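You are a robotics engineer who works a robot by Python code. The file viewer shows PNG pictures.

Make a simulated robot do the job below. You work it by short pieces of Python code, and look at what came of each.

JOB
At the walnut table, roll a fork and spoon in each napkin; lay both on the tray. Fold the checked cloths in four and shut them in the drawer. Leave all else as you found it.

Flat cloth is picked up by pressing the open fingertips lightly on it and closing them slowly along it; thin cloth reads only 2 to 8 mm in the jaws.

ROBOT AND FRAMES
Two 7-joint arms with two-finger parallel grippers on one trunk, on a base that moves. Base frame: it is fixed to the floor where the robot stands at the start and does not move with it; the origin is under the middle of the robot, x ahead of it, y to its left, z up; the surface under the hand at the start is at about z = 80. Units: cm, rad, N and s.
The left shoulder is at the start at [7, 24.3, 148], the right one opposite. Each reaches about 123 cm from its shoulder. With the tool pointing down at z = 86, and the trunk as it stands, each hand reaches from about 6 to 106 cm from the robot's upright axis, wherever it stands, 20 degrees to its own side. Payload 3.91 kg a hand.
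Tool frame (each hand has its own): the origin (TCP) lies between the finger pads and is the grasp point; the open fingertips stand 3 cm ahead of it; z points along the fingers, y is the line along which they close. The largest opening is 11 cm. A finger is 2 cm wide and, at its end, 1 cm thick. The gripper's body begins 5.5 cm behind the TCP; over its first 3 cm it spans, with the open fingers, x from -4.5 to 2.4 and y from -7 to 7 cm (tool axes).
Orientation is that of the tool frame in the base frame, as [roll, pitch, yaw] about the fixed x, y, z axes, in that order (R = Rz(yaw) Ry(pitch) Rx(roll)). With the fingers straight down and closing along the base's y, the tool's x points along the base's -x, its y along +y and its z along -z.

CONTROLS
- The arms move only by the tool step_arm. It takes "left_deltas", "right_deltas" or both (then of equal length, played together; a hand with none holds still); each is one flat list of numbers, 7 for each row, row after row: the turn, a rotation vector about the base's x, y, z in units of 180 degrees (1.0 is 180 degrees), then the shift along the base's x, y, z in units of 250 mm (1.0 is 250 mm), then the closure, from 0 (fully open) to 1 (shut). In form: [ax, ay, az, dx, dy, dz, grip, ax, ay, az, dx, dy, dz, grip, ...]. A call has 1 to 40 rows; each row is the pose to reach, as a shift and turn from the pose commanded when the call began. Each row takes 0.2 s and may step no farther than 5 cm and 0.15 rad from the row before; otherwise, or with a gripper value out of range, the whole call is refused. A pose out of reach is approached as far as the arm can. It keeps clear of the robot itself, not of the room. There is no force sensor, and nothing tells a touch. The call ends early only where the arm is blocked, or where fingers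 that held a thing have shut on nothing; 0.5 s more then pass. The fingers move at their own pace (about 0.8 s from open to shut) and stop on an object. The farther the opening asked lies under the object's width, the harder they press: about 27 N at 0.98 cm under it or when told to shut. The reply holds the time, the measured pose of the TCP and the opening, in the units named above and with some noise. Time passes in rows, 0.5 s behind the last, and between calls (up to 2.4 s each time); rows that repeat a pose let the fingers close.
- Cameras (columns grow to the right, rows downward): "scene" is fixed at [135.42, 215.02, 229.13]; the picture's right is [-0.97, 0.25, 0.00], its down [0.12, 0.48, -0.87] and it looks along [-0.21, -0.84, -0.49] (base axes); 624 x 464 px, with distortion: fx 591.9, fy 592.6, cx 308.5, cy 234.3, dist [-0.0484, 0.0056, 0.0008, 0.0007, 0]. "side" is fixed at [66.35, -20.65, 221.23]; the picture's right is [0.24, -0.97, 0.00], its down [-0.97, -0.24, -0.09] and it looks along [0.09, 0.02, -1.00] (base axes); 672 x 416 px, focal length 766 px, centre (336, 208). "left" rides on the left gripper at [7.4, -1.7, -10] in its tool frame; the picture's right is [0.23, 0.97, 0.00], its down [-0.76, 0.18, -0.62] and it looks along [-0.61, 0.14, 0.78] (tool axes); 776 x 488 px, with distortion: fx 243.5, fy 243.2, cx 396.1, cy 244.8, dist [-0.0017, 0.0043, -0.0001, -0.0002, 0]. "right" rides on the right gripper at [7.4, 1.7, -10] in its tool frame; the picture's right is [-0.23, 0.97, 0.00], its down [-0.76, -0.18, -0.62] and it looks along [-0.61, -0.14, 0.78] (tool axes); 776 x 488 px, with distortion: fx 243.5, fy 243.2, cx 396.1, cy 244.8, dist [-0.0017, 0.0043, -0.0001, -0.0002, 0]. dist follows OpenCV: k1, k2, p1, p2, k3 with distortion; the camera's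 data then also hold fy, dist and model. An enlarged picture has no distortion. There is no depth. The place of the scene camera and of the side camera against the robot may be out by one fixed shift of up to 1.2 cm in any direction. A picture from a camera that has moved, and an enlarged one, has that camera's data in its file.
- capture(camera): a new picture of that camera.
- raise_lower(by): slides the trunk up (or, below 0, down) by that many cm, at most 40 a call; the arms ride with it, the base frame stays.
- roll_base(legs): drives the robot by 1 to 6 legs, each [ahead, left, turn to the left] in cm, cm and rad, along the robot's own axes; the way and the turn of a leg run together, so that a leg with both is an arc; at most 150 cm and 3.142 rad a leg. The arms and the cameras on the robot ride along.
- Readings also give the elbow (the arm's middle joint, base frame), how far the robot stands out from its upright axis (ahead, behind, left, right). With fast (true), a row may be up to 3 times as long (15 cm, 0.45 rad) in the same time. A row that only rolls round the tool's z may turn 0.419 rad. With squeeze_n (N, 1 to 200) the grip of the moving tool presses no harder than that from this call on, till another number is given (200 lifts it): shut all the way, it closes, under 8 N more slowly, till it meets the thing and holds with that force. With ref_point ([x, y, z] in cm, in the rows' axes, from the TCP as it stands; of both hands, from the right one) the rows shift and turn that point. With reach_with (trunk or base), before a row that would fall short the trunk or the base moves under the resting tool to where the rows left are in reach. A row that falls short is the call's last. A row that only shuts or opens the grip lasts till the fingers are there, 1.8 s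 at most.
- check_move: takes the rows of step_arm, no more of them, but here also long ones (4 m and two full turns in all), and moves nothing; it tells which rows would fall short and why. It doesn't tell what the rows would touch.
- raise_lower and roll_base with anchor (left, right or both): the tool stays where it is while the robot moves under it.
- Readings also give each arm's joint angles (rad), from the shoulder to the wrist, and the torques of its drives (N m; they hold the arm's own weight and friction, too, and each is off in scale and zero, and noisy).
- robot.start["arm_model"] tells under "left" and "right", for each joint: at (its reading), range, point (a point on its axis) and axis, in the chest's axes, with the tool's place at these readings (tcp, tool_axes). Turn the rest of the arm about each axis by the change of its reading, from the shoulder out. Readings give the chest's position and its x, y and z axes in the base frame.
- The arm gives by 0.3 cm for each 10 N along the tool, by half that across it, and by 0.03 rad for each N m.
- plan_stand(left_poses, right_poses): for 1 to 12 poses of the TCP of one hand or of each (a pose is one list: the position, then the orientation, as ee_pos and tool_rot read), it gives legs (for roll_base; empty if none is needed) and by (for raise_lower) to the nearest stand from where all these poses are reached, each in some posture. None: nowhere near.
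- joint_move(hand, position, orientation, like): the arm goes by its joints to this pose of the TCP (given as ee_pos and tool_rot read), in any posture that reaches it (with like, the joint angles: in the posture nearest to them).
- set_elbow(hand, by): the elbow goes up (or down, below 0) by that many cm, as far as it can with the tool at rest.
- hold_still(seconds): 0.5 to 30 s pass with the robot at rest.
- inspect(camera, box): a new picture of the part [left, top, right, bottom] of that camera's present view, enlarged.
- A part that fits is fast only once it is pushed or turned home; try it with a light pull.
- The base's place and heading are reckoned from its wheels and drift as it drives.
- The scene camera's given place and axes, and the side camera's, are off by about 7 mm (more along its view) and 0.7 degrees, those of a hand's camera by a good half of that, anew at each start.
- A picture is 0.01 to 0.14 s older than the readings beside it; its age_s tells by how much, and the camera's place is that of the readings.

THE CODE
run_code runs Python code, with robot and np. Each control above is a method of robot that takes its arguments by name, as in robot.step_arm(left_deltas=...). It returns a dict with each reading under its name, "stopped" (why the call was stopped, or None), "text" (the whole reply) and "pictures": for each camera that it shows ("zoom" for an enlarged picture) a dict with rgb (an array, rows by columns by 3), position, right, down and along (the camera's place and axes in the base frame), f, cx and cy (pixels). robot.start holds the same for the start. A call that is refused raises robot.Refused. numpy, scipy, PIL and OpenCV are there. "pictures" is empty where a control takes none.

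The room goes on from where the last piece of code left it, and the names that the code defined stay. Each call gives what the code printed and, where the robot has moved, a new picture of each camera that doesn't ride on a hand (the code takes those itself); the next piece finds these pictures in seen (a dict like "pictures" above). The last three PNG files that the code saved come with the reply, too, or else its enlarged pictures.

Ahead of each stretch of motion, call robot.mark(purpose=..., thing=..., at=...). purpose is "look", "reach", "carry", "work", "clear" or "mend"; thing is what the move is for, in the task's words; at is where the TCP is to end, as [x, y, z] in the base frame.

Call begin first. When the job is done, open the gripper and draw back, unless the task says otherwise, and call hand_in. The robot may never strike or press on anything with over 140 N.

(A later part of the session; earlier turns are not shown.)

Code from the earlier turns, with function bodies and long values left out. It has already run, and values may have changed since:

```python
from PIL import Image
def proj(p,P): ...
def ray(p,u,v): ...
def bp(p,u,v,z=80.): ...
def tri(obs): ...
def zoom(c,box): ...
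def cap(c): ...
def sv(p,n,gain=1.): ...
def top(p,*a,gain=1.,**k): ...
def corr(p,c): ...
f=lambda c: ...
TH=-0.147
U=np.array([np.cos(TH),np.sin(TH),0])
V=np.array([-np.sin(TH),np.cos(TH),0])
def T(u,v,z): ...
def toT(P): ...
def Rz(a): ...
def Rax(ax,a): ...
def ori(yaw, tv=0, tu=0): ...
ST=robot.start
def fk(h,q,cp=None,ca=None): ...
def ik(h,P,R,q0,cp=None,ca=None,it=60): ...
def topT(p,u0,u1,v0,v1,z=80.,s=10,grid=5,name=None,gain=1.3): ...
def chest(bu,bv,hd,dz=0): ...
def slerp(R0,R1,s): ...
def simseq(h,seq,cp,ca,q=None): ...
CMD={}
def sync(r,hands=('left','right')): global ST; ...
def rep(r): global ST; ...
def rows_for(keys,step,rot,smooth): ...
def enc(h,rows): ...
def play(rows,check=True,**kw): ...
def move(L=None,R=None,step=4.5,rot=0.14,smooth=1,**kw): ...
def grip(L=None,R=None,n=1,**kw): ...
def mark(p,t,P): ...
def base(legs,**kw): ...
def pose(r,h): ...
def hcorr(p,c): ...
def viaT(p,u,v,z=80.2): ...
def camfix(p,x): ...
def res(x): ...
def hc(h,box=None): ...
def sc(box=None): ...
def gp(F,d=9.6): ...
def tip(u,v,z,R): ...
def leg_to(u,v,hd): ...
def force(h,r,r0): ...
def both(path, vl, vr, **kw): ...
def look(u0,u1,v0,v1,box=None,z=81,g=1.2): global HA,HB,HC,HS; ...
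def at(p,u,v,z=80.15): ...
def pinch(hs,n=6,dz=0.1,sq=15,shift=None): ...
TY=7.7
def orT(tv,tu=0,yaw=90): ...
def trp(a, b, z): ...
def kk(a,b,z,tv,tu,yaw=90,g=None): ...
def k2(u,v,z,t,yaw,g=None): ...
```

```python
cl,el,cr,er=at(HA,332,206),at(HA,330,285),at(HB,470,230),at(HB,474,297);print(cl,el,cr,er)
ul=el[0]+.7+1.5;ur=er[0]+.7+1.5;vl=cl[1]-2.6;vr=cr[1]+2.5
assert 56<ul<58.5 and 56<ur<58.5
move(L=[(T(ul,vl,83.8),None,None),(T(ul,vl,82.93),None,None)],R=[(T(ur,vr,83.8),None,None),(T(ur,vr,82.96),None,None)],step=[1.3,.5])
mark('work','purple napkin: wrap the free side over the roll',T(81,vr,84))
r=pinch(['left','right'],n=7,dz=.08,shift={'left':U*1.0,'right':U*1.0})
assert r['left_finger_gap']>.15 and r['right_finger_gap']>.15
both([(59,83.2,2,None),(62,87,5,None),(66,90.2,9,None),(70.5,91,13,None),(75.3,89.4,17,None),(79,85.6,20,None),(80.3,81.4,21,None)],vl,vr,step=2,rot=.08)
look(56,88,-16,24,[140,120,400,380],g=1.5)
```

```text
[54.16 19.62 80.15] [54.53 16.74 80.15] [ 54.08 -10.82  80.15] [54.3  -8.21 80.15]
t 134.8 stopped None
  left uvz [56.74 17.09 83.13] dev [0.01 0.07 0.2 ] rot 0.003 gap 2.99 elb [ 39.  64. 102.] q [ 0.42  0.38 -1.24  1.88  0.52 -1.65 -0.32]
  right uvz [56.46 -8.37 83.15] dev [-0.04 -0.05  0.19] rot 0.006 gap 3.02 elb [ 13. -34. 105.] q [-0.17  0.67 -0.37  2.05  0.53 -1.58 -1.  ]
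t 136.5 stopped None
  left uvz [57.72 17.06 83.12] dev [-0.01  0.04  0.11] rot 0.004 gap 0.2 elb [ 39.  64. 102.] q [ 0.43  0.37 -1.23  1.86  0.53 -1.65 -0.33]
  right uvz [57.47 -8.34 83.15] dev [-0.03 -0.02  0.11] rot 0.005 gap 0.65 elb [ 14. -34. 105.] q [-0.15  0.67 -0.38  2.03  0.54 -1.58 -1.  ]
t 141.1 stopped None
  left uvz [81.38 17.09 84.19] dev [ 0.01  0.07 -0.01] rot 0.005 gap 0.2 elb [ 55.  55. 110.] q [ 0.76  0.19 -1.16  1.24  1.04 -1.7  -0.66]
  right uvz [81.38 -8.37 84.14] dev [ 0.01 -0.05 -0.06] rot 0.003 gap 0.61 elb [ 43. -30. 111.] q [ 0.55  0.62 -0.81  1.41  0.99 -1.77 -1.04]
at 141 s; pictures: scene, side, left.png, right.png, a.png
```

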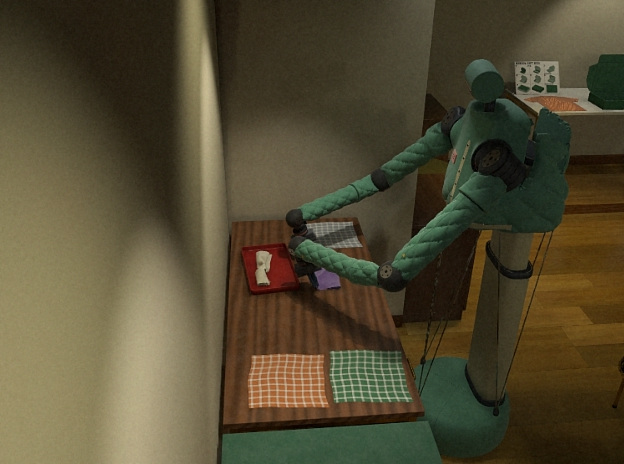

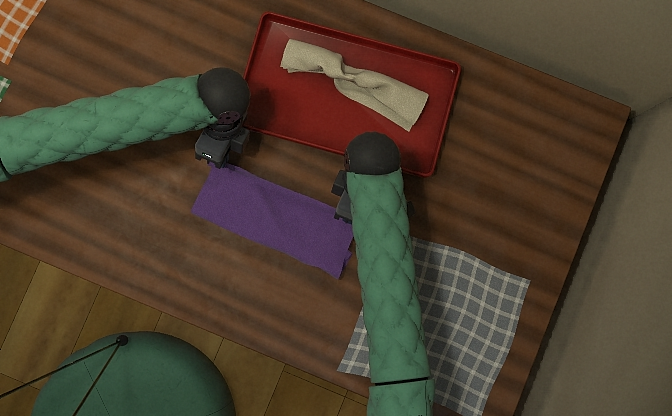

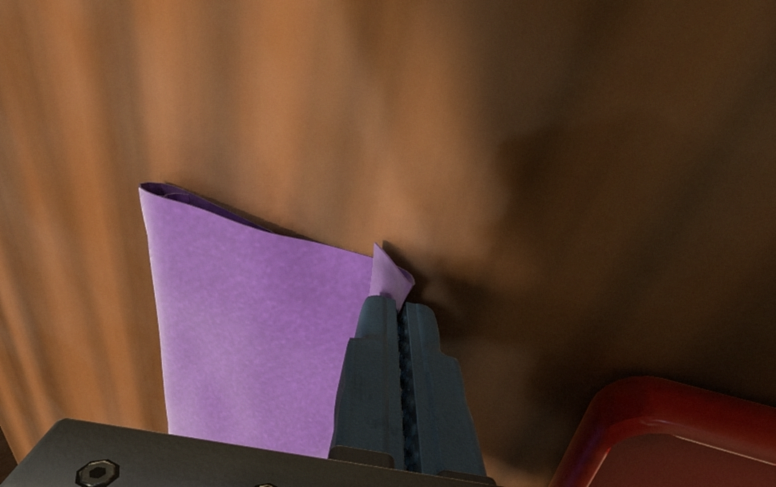

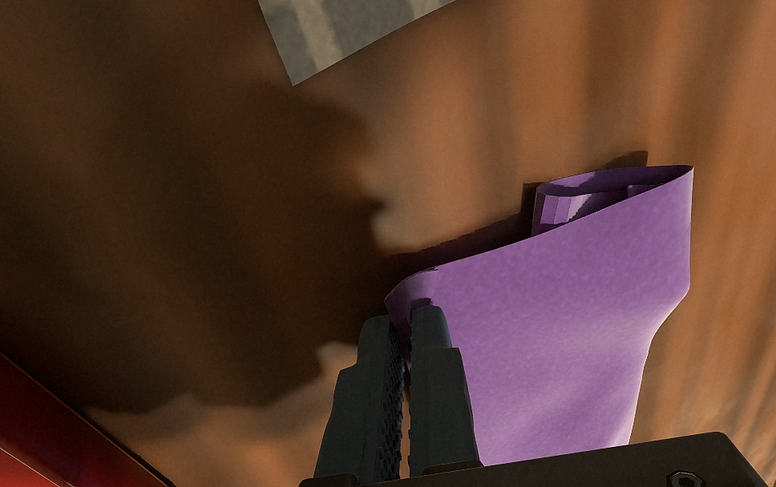

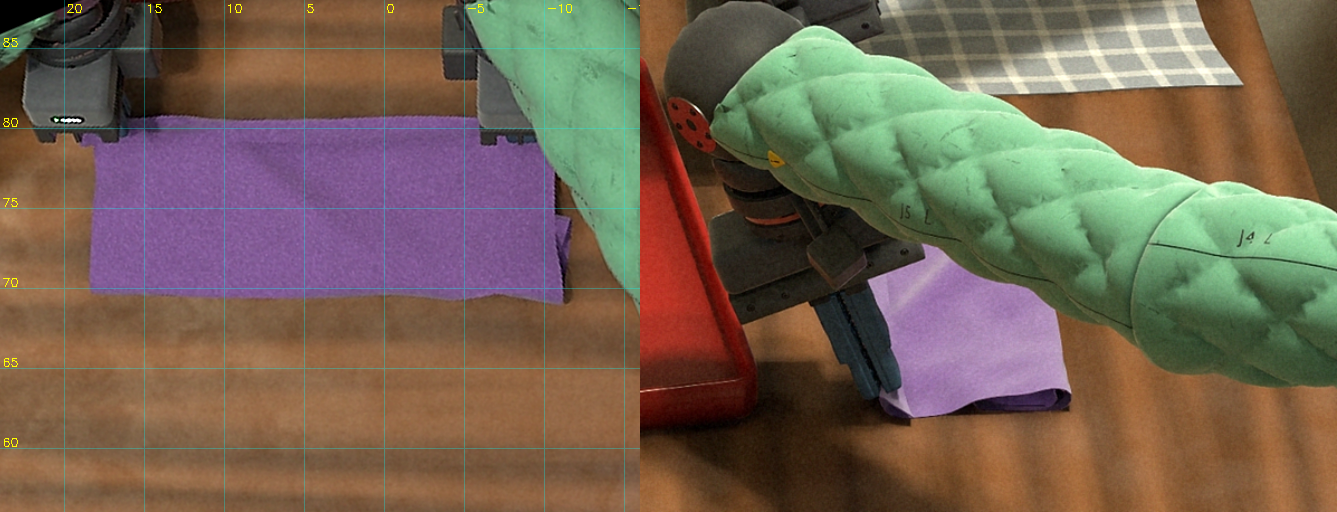

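```python
mark('clear','purple napkin',T(82,vr,87))
grip(2.0,2.0)
mark('reach','purple roll, both ends',T(71.9,-9.2,83.3))
move(L=[k2(81.6,17,84.5,18,-90),k2(75.5,16.2,86,5,-90,6.4),k2(72.2,15.9,83.5,0,-90)],R=[k2(81.6,-8.4,84.5,18,90),k2(75.5,-9,86,5,90,6.4),k2(71.8,-9.2,83.5,0,90)],step=2.3,rot=.1)
look(56,88,-16,24,[140,120,400,380],g=1.5)
```

```text
t 141.9 stopped None
  left uvz [81.41 17.07 84.17] dev [ 0.03  0.05 -0.03] rot 0.006 gap 2.0 elb [ 55.  55. 110.] q [ 0.76  0.19 -1.16  1.23  1.04 -1.7  -0.66]
  right uvz [81.36 -8.34 84.17] dev [-0.02 -0.02 -0.03] rot 0.005 gap 2.02 elb [ 43. -30. 111.] q [ 0.55  0.62 -0.81  1.41  0.99 -1.77 -1.04]
t 144.5 stopped None
  left uvz [72.3  15.92 86.48] dev [ 0.1   0.02 -0.02] rot 0.006 gap 6.37 elb [ 50.  61. 108.] q [ 0.67  0.32 -1.25  1.66  0.72 -1.59 -0.4 ]
  right uvz [71.81 -9.22 86.41] dev [ 0.01 -0.02 -0.09] rot 0.002 gap 6.44 elb [ 32. -39. 112.] q [ 0.32  0.83 -0.76  1.84  0.8  -1.49 -0.87]
at 145 s; pictures: scene, side, left.png, right.png, a.png
```

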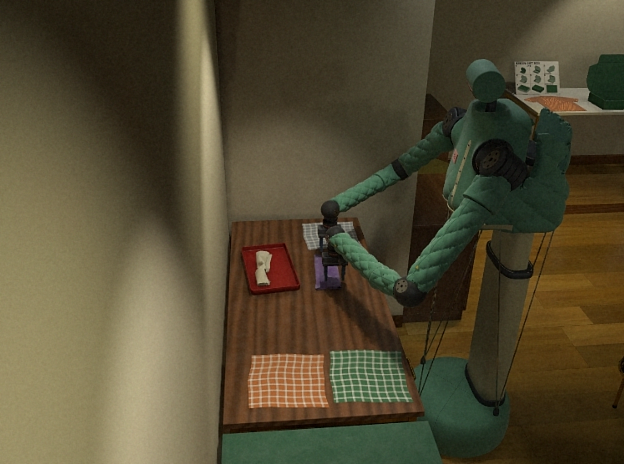

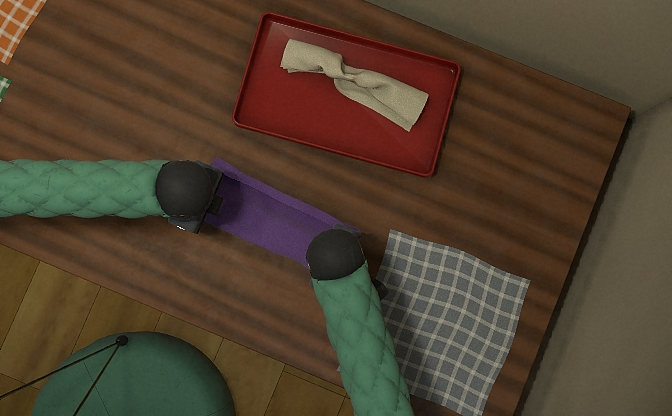

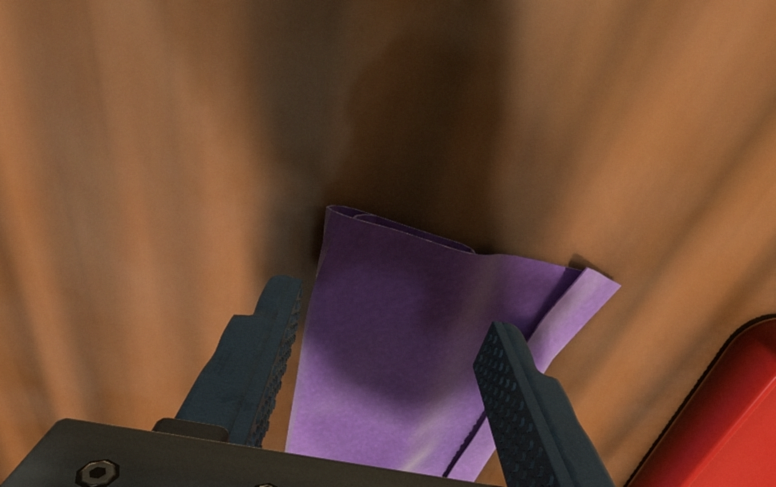

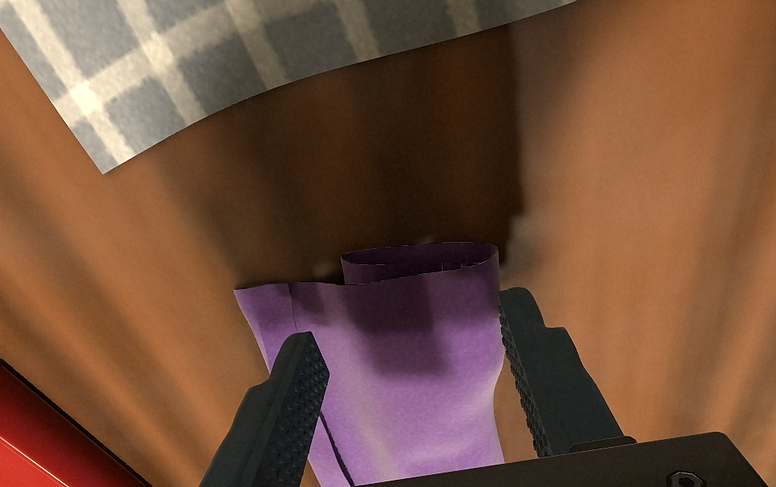

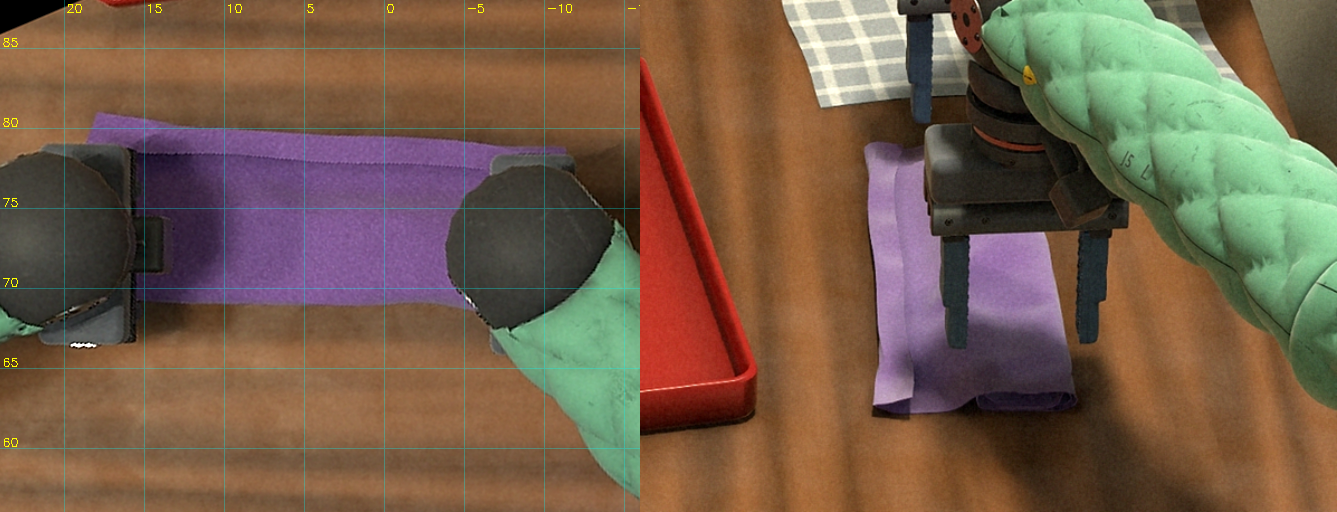

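```python
move(L=[(T(72,15.9,85),None,6.8),(T(72,15.9,83.25),None,None)],R=[(T(71.4,-9.2,85),None,7.4),(T(71.4,-9.2,83.3),None,None)],step=[.8,.9])
mark('work','purple roll: grip both ends',T(71.5,-9,83.3))
r=pinch(['left','right'],n=9,dz=0,shift={'left':-V*.3,'right':V*.2+U*.3},sq=18)
look(56,88,-16,24,[140,120,400,380],g=1.5)
```

```text
t 145.8 stopped None
  left uvz [71.99 15.93 83.27] dev [-0.01  0.03  0.02] rot 0.008 gap 6.77 elb [ 50.  61. 107.] q [ 0.65  0.32 -1.28  1.61  0.71 -1.54 -0.4 ]
  right uvz [71.42 -9.25 83.21] dev [ 0.02 -0.05 -0.09] rot 0.004 gap 7.45 elb [ 31. -38. 112.] q [ 0.3   0.81 -0.78  1.79  0.78 -1.45 -0.88]
t 161.1 stopped None
  left uvz [72.01 15.69 83.29] dev [0.01 0.09 0.04] rot 0.003 gap 0.49 elb [ 50.  61. 107.] q [ 0.65  0.31 -1.27  1.61  0.71 -1.54 -0.41]
  right uvz [71.65 -9.01 83.25] dev [-0.05 -0.01 -0.05] rot 0.004 gap 0.49 elb [ 31. -38. 111.] q [ 0.3   0.81 -0.78  1.79  0.77 -1.45 -0.88]
at 161 s; pictures: scene, side, left.png, right.png, a.png
```

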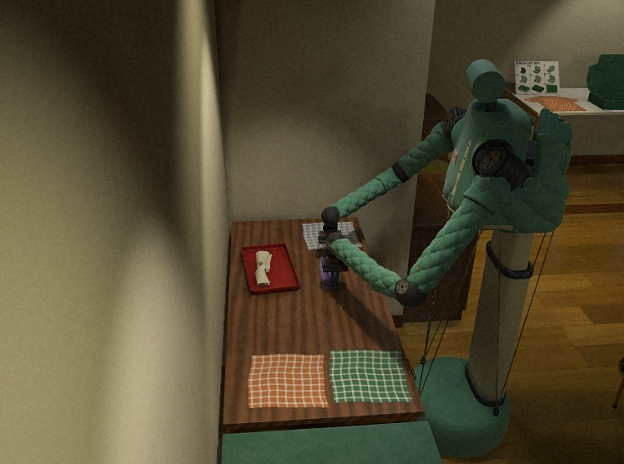

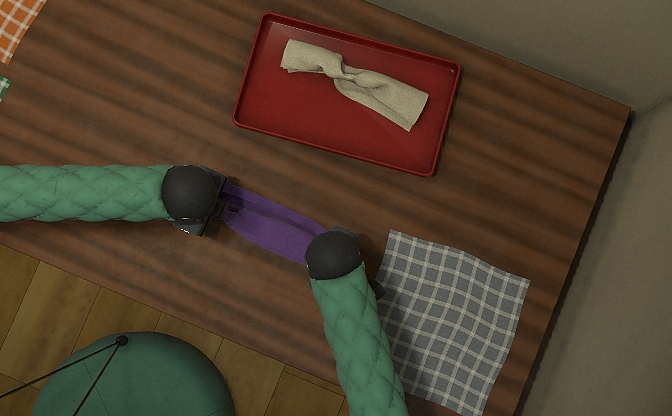

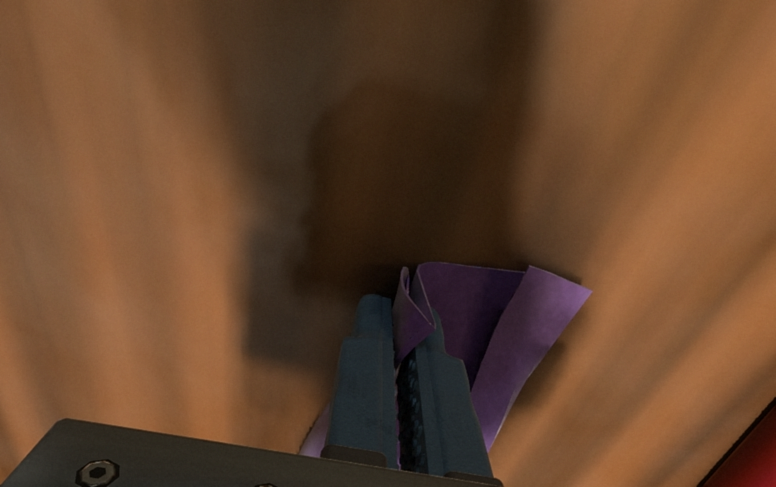

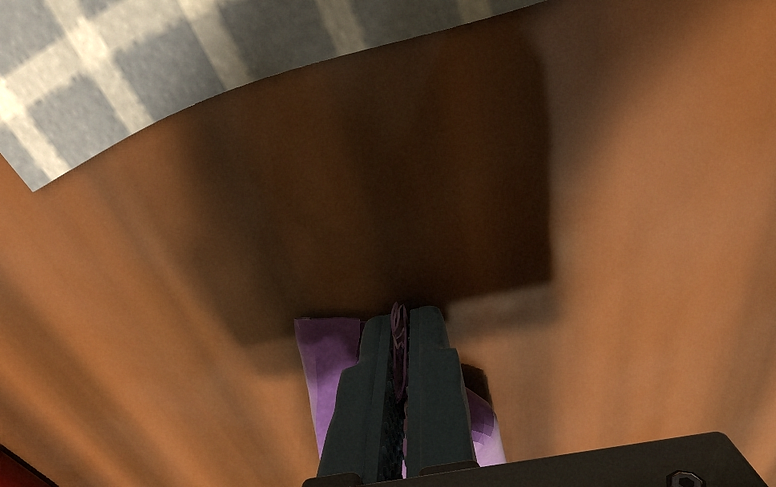

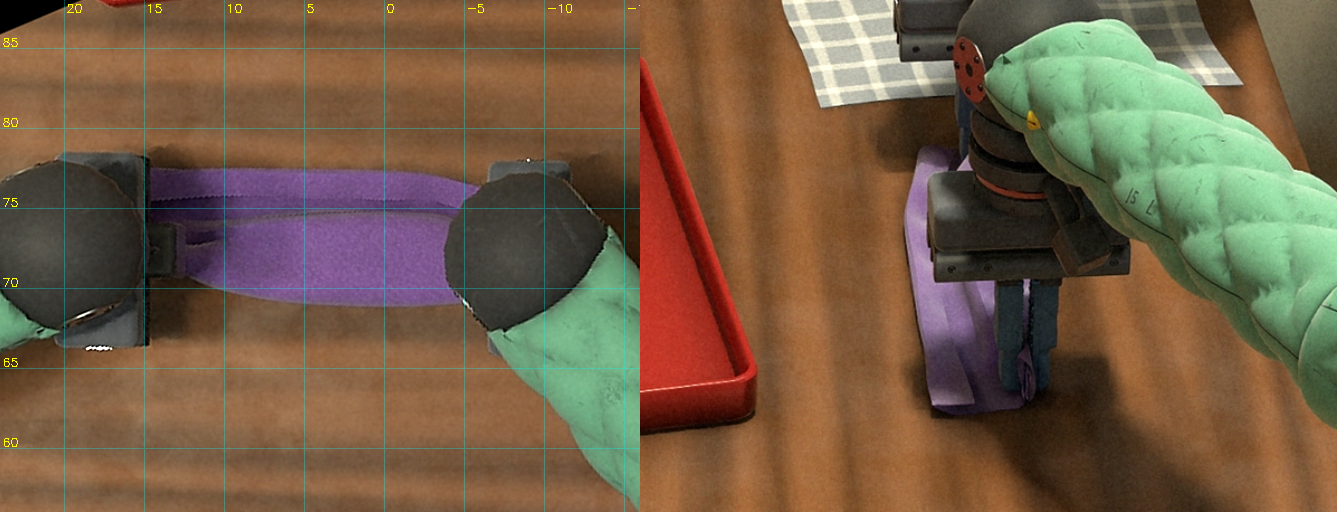

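```python
def k2T(a,b,z,tv,half,g=None,yw=0):
    # both hands, roll centre at tray coords a,b ; yw: yaw off the tray's axis (deg)
    c=T(*trp(a,b,z)); Ry=Rz(np.radians(TY+yw)); d=Ry@V
    RL=Ry@ori(-90,tv);RR=Ry@ori(90,tv)
    return (c+half*d-3*RL[:,2],RL,g),(c-half*d-3*RR[:,2],RR,g)
def mv2(ks,**kw): return move(L=[k[0] for k in ks],R=[k[1] for k in ks],**kw)
mark('carry','purple roll to the tray',T(*trp(-6.5,-10,84.5)))
k0=((T(72.3,15.4,86.5),ori(-90),None),(T(72,-8.8,86.5),ori(90),None))
mv2([k0,k2T(-21,4,88,5,12.0,yw=-5)],step=[1.2,1.8],rot=.06)
look(66,112,-20,24,[180,0,480,300],g=1.4,z=87)
```

```text
t 163.6 stopped None
  left uvz [79.13 13.73 91.  ] dev [-0.02 -0.02  0.01] rot 0.005 gap 0.49 elb [ 54.  57. 110.] q [ 0.76  0.24 -1.18  1.52  0.85 -1.66 -0.43]
  right uvz [ 80.22 -10.3   90.99] dev [-0.06 -0.08  0.  ] rot 0.006 gap 0.49 elb [ 39. -37. 113.] q [ 0.49  0.77 -0.77  1.69  0.92 -1.63 -0.99]
at 164 s; pictures: scene, side, left.png, right.png, a.png
```

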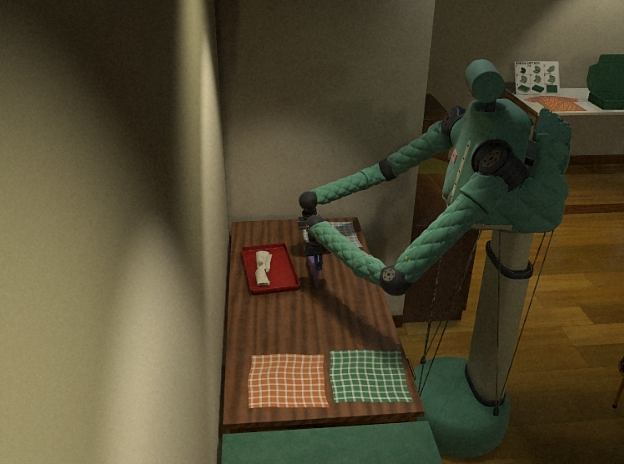

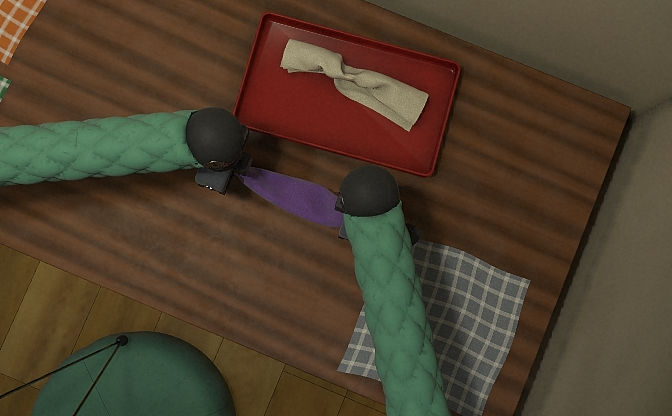

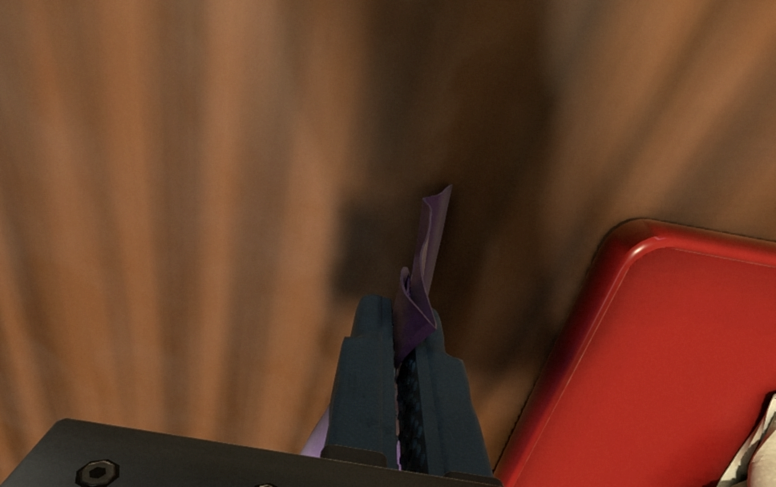

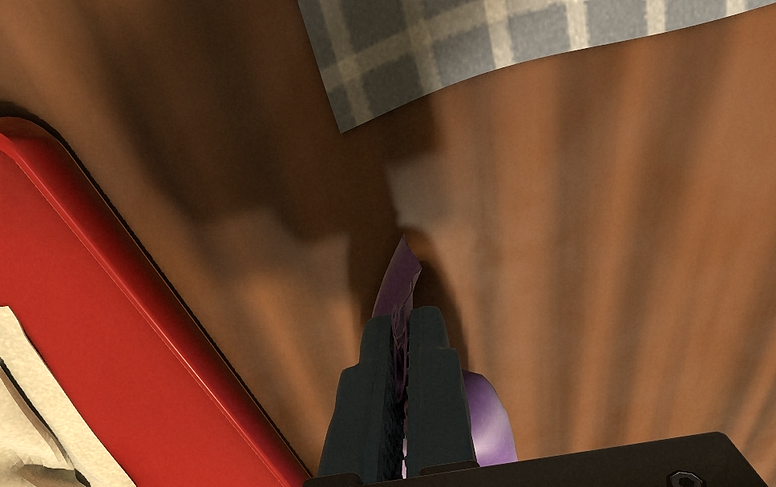

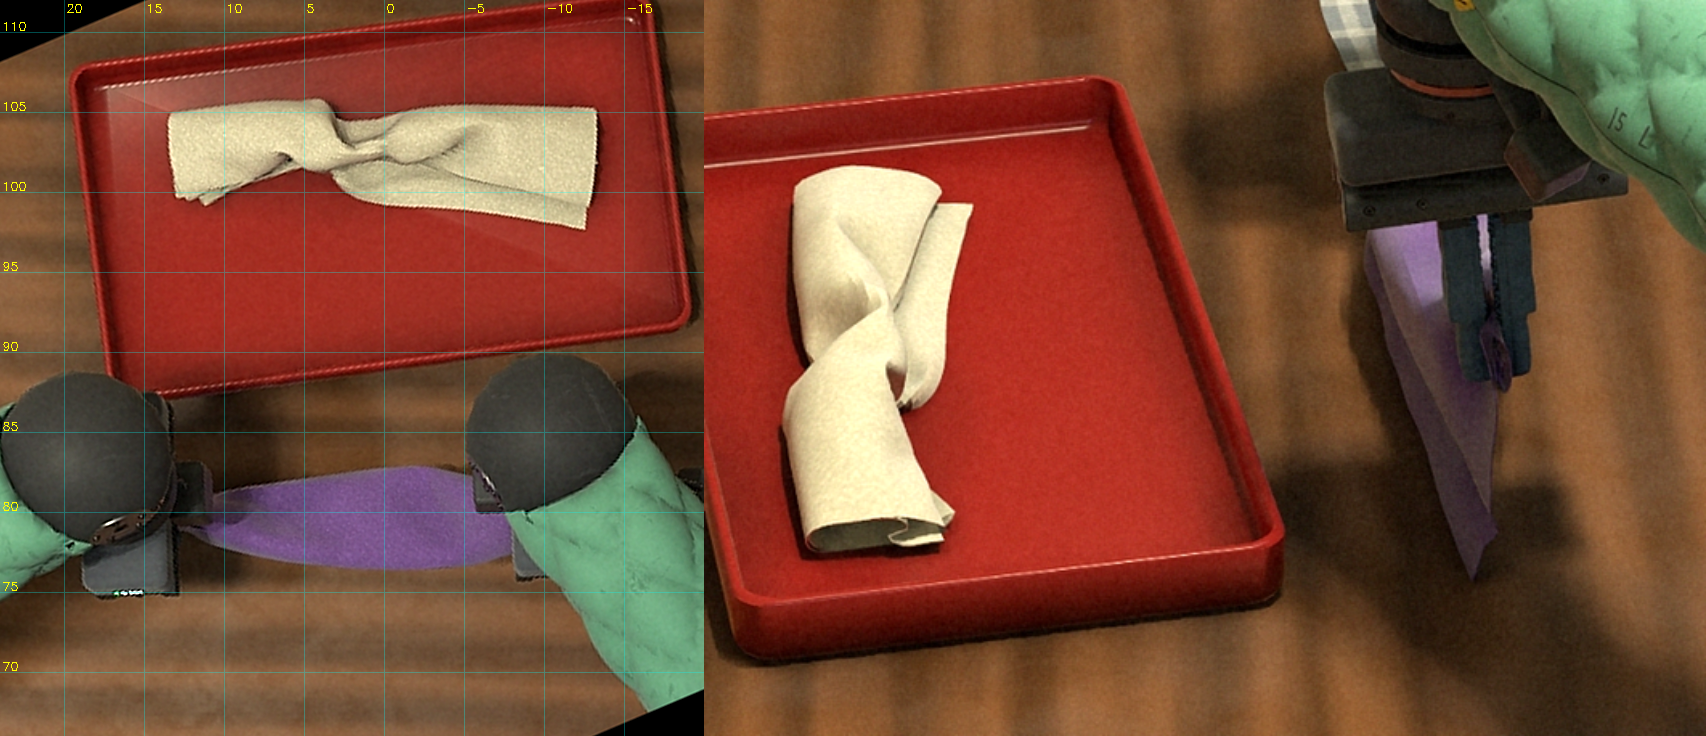

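```python
mv2([k2T(-16.5,2.5,85.2,5,12.0,yw=-2),k2T(-8.2,1.5,84.7,3,12.0,yw=-2),k2T(-6.3,1.5,82.8,-5,12.0,yw=-3),k2T(-5.3,1.5,81.4,-14,12.1,yw=-3)],step=[1.8,1.5,.9,.7],rot=.06)
look(80,116,-20,24,[200,0,480,220],g=1.4,z=82)
```

```text
t 167.9 stopped None
  left uvz [93.66 13.36 84.37] dev [ 0.03 -0.01  0.06] rot 0.004 gap 0.49 elb [ 57.  52. 112.] q [ 0.83  0.14 -1.25  1.18  0.6  -1.31 -0.49]
  right uvz [ 95.55 -10.81  84.3 ] dev [-0.06 -0.07 -0.01] rot 0.003 gap 0.47 elb [ 44. -30. 112.] q [ 0.58  0.62 -0.79  1.34  0.73 -1.23 -1.18]
at 170 s; pictures: scene, side, left.png, right.png, a.png
```

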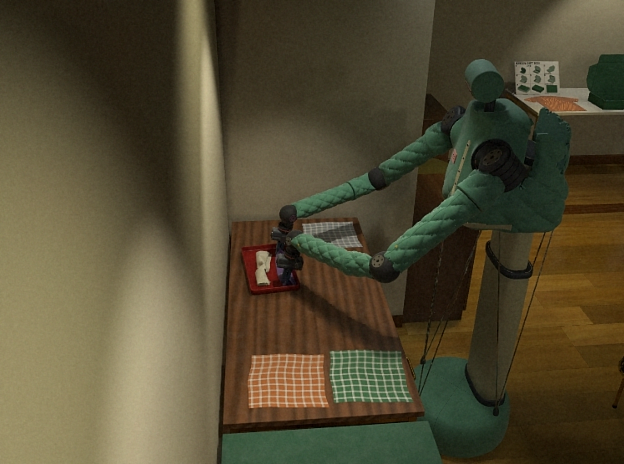

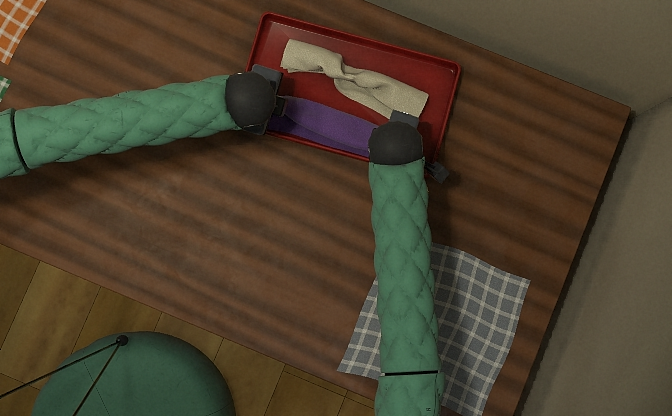

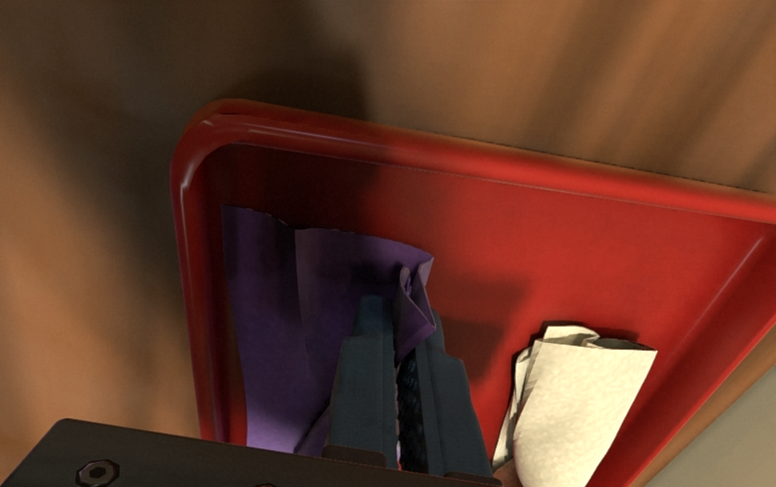

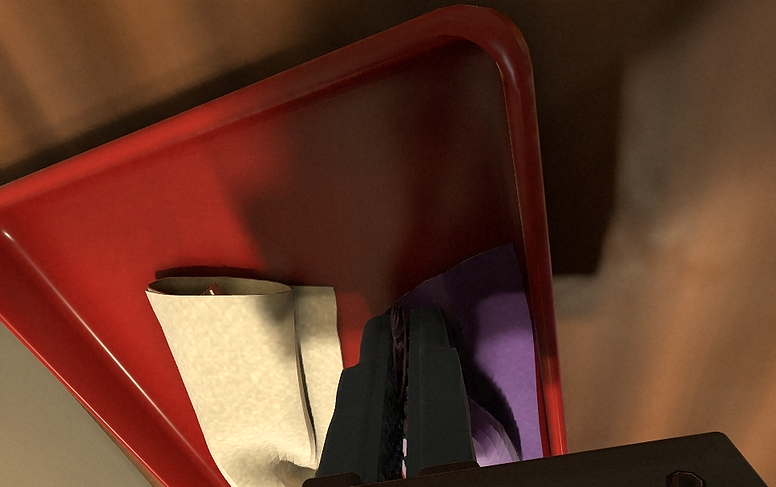

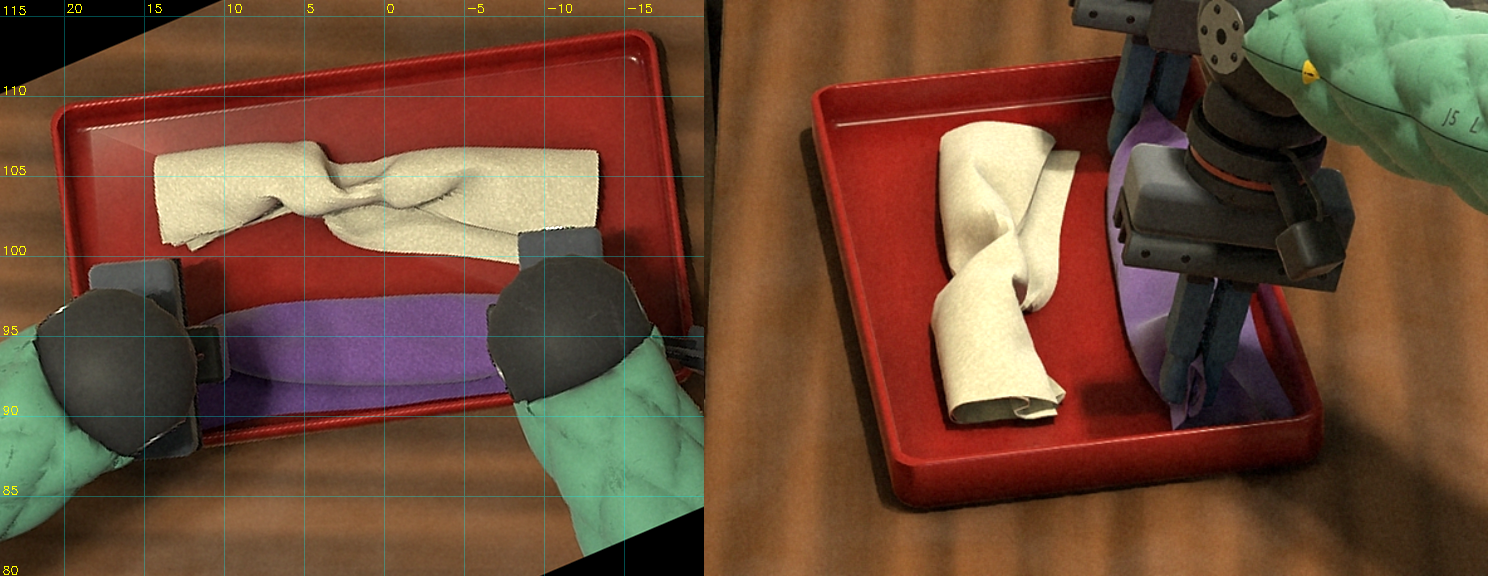

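```python
mv2([k2T(-6.4,1.5,81.8,-34,12.2,yw=-1.5)],step=.5,rot=.07)
mark('clear','purple roll',T(85,-10,92))
grip(2.5,2.5)
move(L=[(CMD['left'][0]+T(-2.5,.3,4.5),None,None),(T(76,24,93),ori(-90,-10),3.0)],R=[(CMD['right'][0]+T(-2.5,-.3,4.5),None,None),(T(79,-13,93),ori(90,-10),3.0)],step=[2,3.5],rot=.1)
look(82,116,-20,24,[200,0,480,220],g=1.4,z=81.5)
```

```text
t 171.4 stopped None
  left uvz [91.28 13.21 84.28] dev [ 0.01  0.04 -0.01] rot 0.002 gap 0.49 elb [ 55.  55. 110.] q [ 0.78  0.2  -1.34  1.33  0.22 -1.24 -0.23]
  right uvz [ 93.91 -11.09  84.24] dev [ 0.   -0.01 -0.05] rot 0.003 gap 0.47 elb [ 38. -33. 110.] q [ 0.44  0.68 -0.74  1.49  0.51 -0.89 -1.07]
t 172.1 stopped None
  left uvz [91.3  13.22 84.4 ] dev [0.03 0.04 0.11] rot 0.004 gap 2.45 elb [ 55.  55. 110.] q [ 0.78  0.2  -1.34  1.33  0.22 -1.24 -0.23]
  right uvz [ 93.99 -11.17  84.42] dev [ 0.08 -0.09  0.13] rot 0.003 gap 2.39 elb [ 38. -33. 110.] q [ 0.44  0.68 -0.74  1.49  0.52 -0.9  -1.07]
t 174.9 stopped None
  left uvz [76.02 24.05 93.  ] dev [0.02 0.05 0.  ] rot 0.002 gap 3.08 elb [ 51.  70. 112.] q [ 0.73  0.48 -1.25  1.82  0.67 -1.55 -0.38]
  right uvz [ 78.98 -13.06  92.98] dev [-0.02 -0.06 -0.02] rot 0.005 gap 3.08 elb [ 33. -41. 115.] q [ 0.38  0.87 -0.7   1.84  0.78 -1.42 -0.92]
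at 175 s; pictures: scene, side, left.png, right.png, a.png
```

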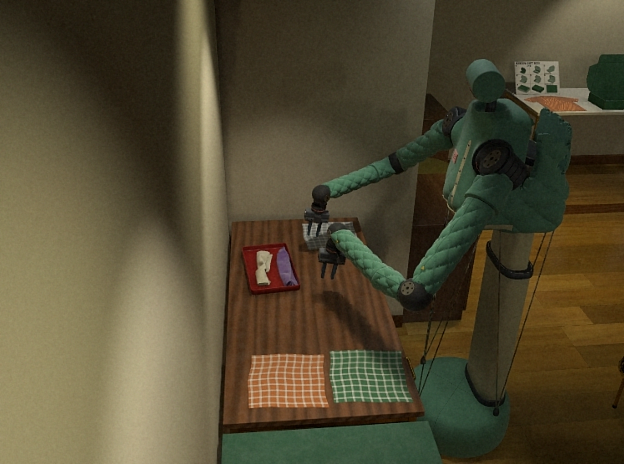

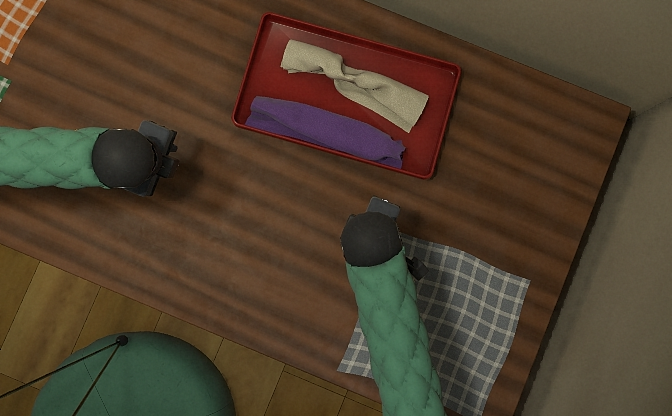

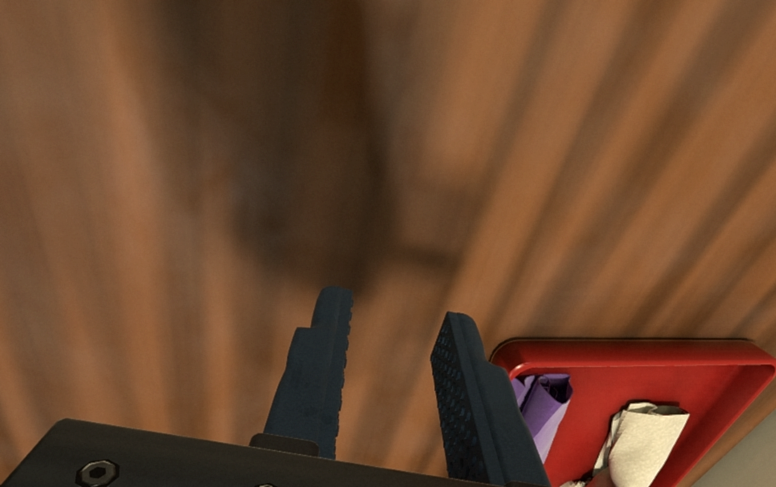

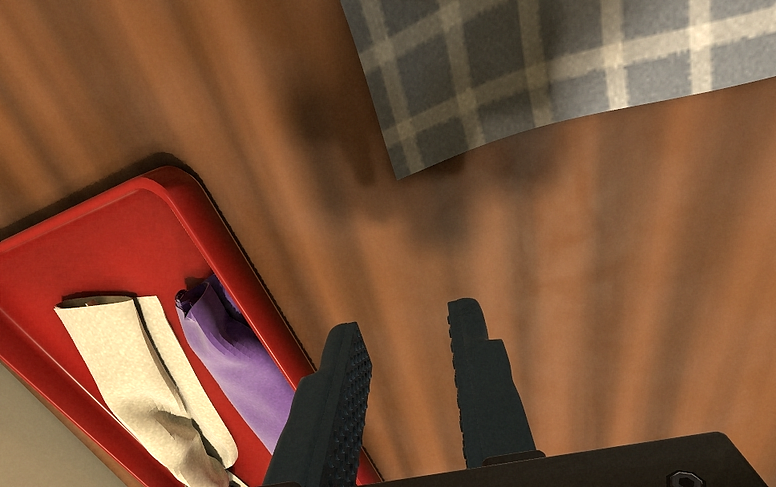

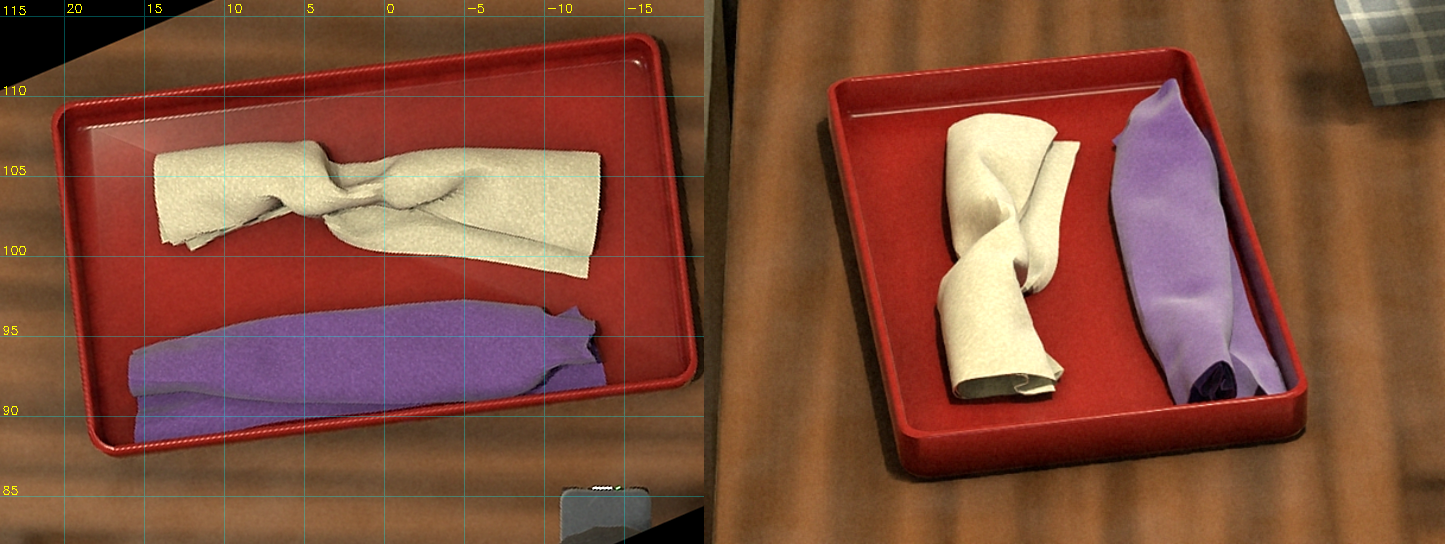

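```python
sv(sc([275,25,435,135]),'a.png',1.25)
sv(zoom('scene',[245,245,295,292]),'b.png',1.35)
a=hc('right',[175,150,315,300]);b=hc('left',[450,200,590,310]);
Image.fromarray(np.vstack([np.clip(a['rgb']*1.1,0,255).astype(np.uint8),np.clip(b['rgb']*1.1,0,255).astype(np.uint8)])).save('c.png')
```

```text
at 175 s; pictures: a.png, b.png, c.png
```

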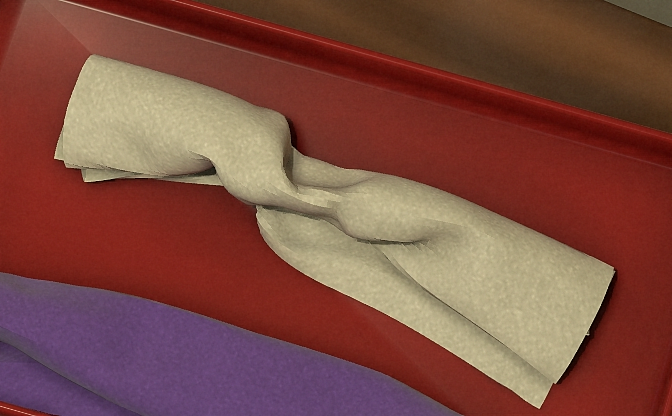

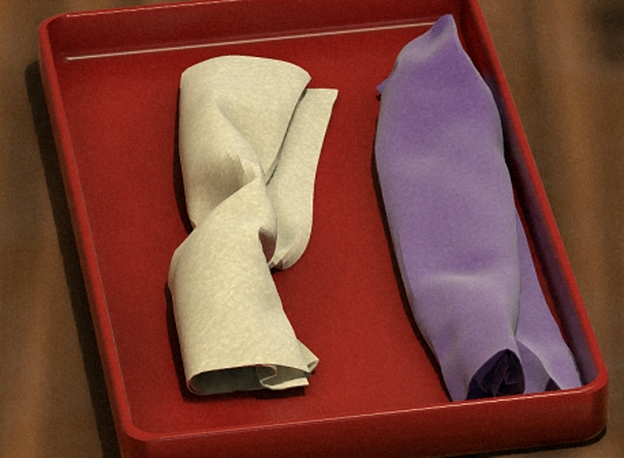

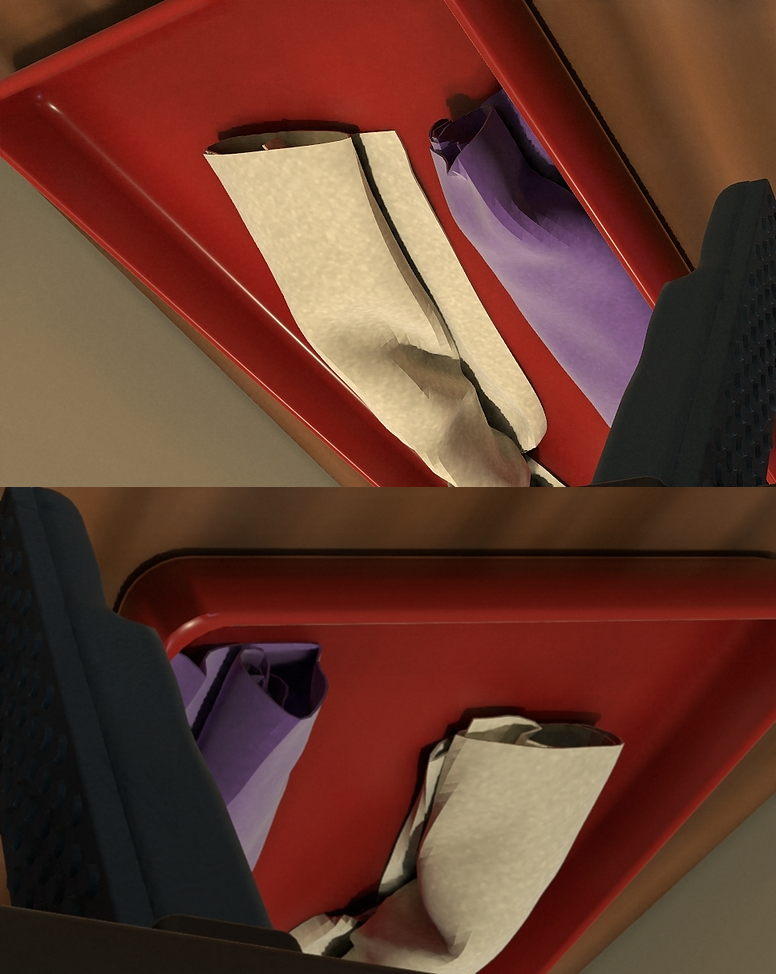

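```python
def swivel(h,q,dz,cp,ca):
    P,R,pts,_=fk(h,q,cp,ca); z0=pts[3][2]; q=np.array(q,float)
    for k in range(200):
        p,r,pts,axs=fk(h,q,cp,ca)
        if abs(pts[3][2]-z0)>=abs(dz): break
        J=np.r_[np.cross(axs,p-pts).T/50,axs.T]; n=np.linalg.svd(J)[2][-1]
        if (fk(h,q+.01*n,cp,ca)[2][3][2]-pts[3][2])*dz<0: n=-n
        q,_,_=ik(h,P,R,q+.03*n,cp,ca)
    return q
cp0,ca0=np.array(ST['chest position']),np.array(ST['chest axes'])
qr=swivel('right',ST['right_joint angles'],-15,cp0,ca0);print(qr.round(2),toT(fk('right',qr,cp0,ca0)[2][3]))
for bu,bv in[(13,8)]:
    cp,ca=chest(bu,bv,TH)
    P=fk('right',qr,cp,ca);print('riding',toT(P[0]),toT(P[2][3]))
    simseq('right',[(T(103,-11.6,83.5),ori(90)),(T(101,-11.6,85),ori(90,-30)),(T(80,-22,93),ori(50)),(T(56.3,-30,83),ori(0)),(T(56.3,-30,99),ori(0)),(T(56.3,0,99),ori(0))],cp,ca,qr)
    simseq('left',[(T(103,13,83.5),ori(-90)),(T(101,13,85),ori(-90,-30)),(T(90,-8,93),ori(-130)),(T(79,-30,83),ori(-180)),(T(79,-30,99),ori(-180)),(T(79,0,99),ori(-180))],cp,ca)
```

```text
[ 0.14  0.43 -0.14  1.84  0.42 -1.71 -1.34] [ 27.21546571 -23.23768684  99.77477441]
riding [ 82.79072675 -28.16425526  93.40314801] [ 31.87420957 -38.26316934  99.09579958]
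right [103. -12.  84.] err 0.000 [ 0.59  0.14 -0.36  1.05  0.31 -1.59 -1.34] elbow [ 54. -22. 105.]
right [101. -12.  85.] err 0.000 [ 0.36  0.2  -0.36  1.4   0.15 -1.19 -1.24] elbow [ 44. -26.  99.]
right [ 80. -22.  93.] err 0.000 [ 0.15  0.18 -0.04  1.84  0.2  -1.98 -0.78] elbow [ 33. -26.  95.]
right [ 56. -30.  83.] err 0.000 [-0.3  -0.04  0.31  2.08  0.06 -1.8  -0.3 ] elbow [  9. -15.  94.]
right [ 56. -30.  99.] err 0.000 [-0.3   0.49  0.09  2.33  0.55 -1.99  0.3 ] elbow [ 11. -42. 101.]
right [56. -0. 99.] err 0.000 [ 0.2   0.53 -0.84  2.32  0.55 -1.99  1.1 ] elbow [ 33. -41. 101.]
left [103.  13.  84.] err 0.000 [ 0.89  0.23 -1.19  0.97  0.92 -1.36 -0.89] elbow [ 64.  41. 115.]
left [101.  13.  85.] err 0.000 [ 0.8   0.38 -1.26  1.33  0.44 -1.1  -0.52] elbow [ 59.  49. 112.]
left [90. -8. 93.] err 0.000 [ 0.96  0.13 -1.37  1.3   0.97 -1.51 -1.14] elbow [ 66.  36. 117.]
left [ 79. -30.  83.] err 0.000 [ 0.91 -0.26 -1.6   0.92  0.98 -1.32 -1.87] elbow [ 62.  15. 116.]
left [ 79. -30.  99.] err 0.000 [ 1.05 -0.19 -1.51  1.2   1.05 -1.53 -1.76] elbow [ 67.  18. 122.]
left [79. -0. 99.] err 0.000 [ 1.03  0.36 -1.5   1.74  1.06 -1.54 -1.77] elbow [ 66.  48. 121.]
at 175 s; pictures: none, as the robot has not moved
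```

```python
mark('mend','cream roll: straighten its waist',T(102.9,-11.7,83.8))
r=robot.set_elbow(hand='right',by=-16);rep(r)
assert toT(r['right_elbow'])[1]>-28
r=base([leg_to(13,8,TH)],anchor='right')
move(L=[(T(99,12.5,91.5),ori(-90,-3),6.5),(T(103.5,13,88),ori(-90),6.8)],R=[(T(99,-12,91.5),ori(90,-3),6.5),(T(103.3,-11.7,88),ori(90),7.4)],step=[4,2.5])
look(86,116,-20,24,[200,0,480,220],g=1.1,z=81.5)
A=topT(HA,94,114,0,22,z=81,s=20,gain=1.1);B=topT(HB,94,114,-22,0,z=81,s=20,gain=1.1);Image.fromarray(np.hstack([A,B])).save('b.png')
```

```text
t 176.8 stopped None
  left uvz [76.04 24.11 93.03] dev [0.04 0.11 0.03] rot 0.003 gap 3.08 elb [ 51.  69. 112.] q [ 0.73  0.48 -1.25  1.82  0.67 -1.55 -0.38]
  right uvz [ 78.95 -12.92  93.  ] dev [-0.05  0.08  0.  ] rot 0.008 gap 3.08 elb [ 27. -21.  99.] q [ 0.13  0.38 -0.09  1.84  0.38 -1.73 -1.39]
[13.81, 6.18, -0.154] [71.0, 27.0, 55.0, 44.0]
t 180.4 stopped None
  left uvz [79.    8.29 93.01] dev [0. 0. 0.] rot 0.000 gap 3.08 elb [ 54.  54. 112.] q [ 0.73  0.48 -1.25  1.82  0.67 -1.56 -0.38]
  right uvz [ 78.95 -12.89  92.99] dev [0. 0. 0.] rot 0.000 gap 3.08 elb [ 30. -28.  96.] q [ 0.13  0.24 -0.27  1.92  0.22 -1.8  -1.23]
t 183.8 stopped None
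  left uvz [103.49  12.97  88.02] dev [-0.01 -0.03  0.02] rot 0.003 gap 6.8 elb [ 63.  43. 117.] q [ 0.92  0.26 -1.16  1.05  0.92 -1.43 -0.86]
  right uvz [103.31 -11.7   88.04] dev [ 0.01 -0.    0.04] rot 0.004 gap 7.36 elb [ 53. -22. 106.] q [ 0.61  0.12 -0.3   1.13  0.26 -1.68 -1.35]
at 184 s; pictures: scene, side, right.png, a.png, b.png
```

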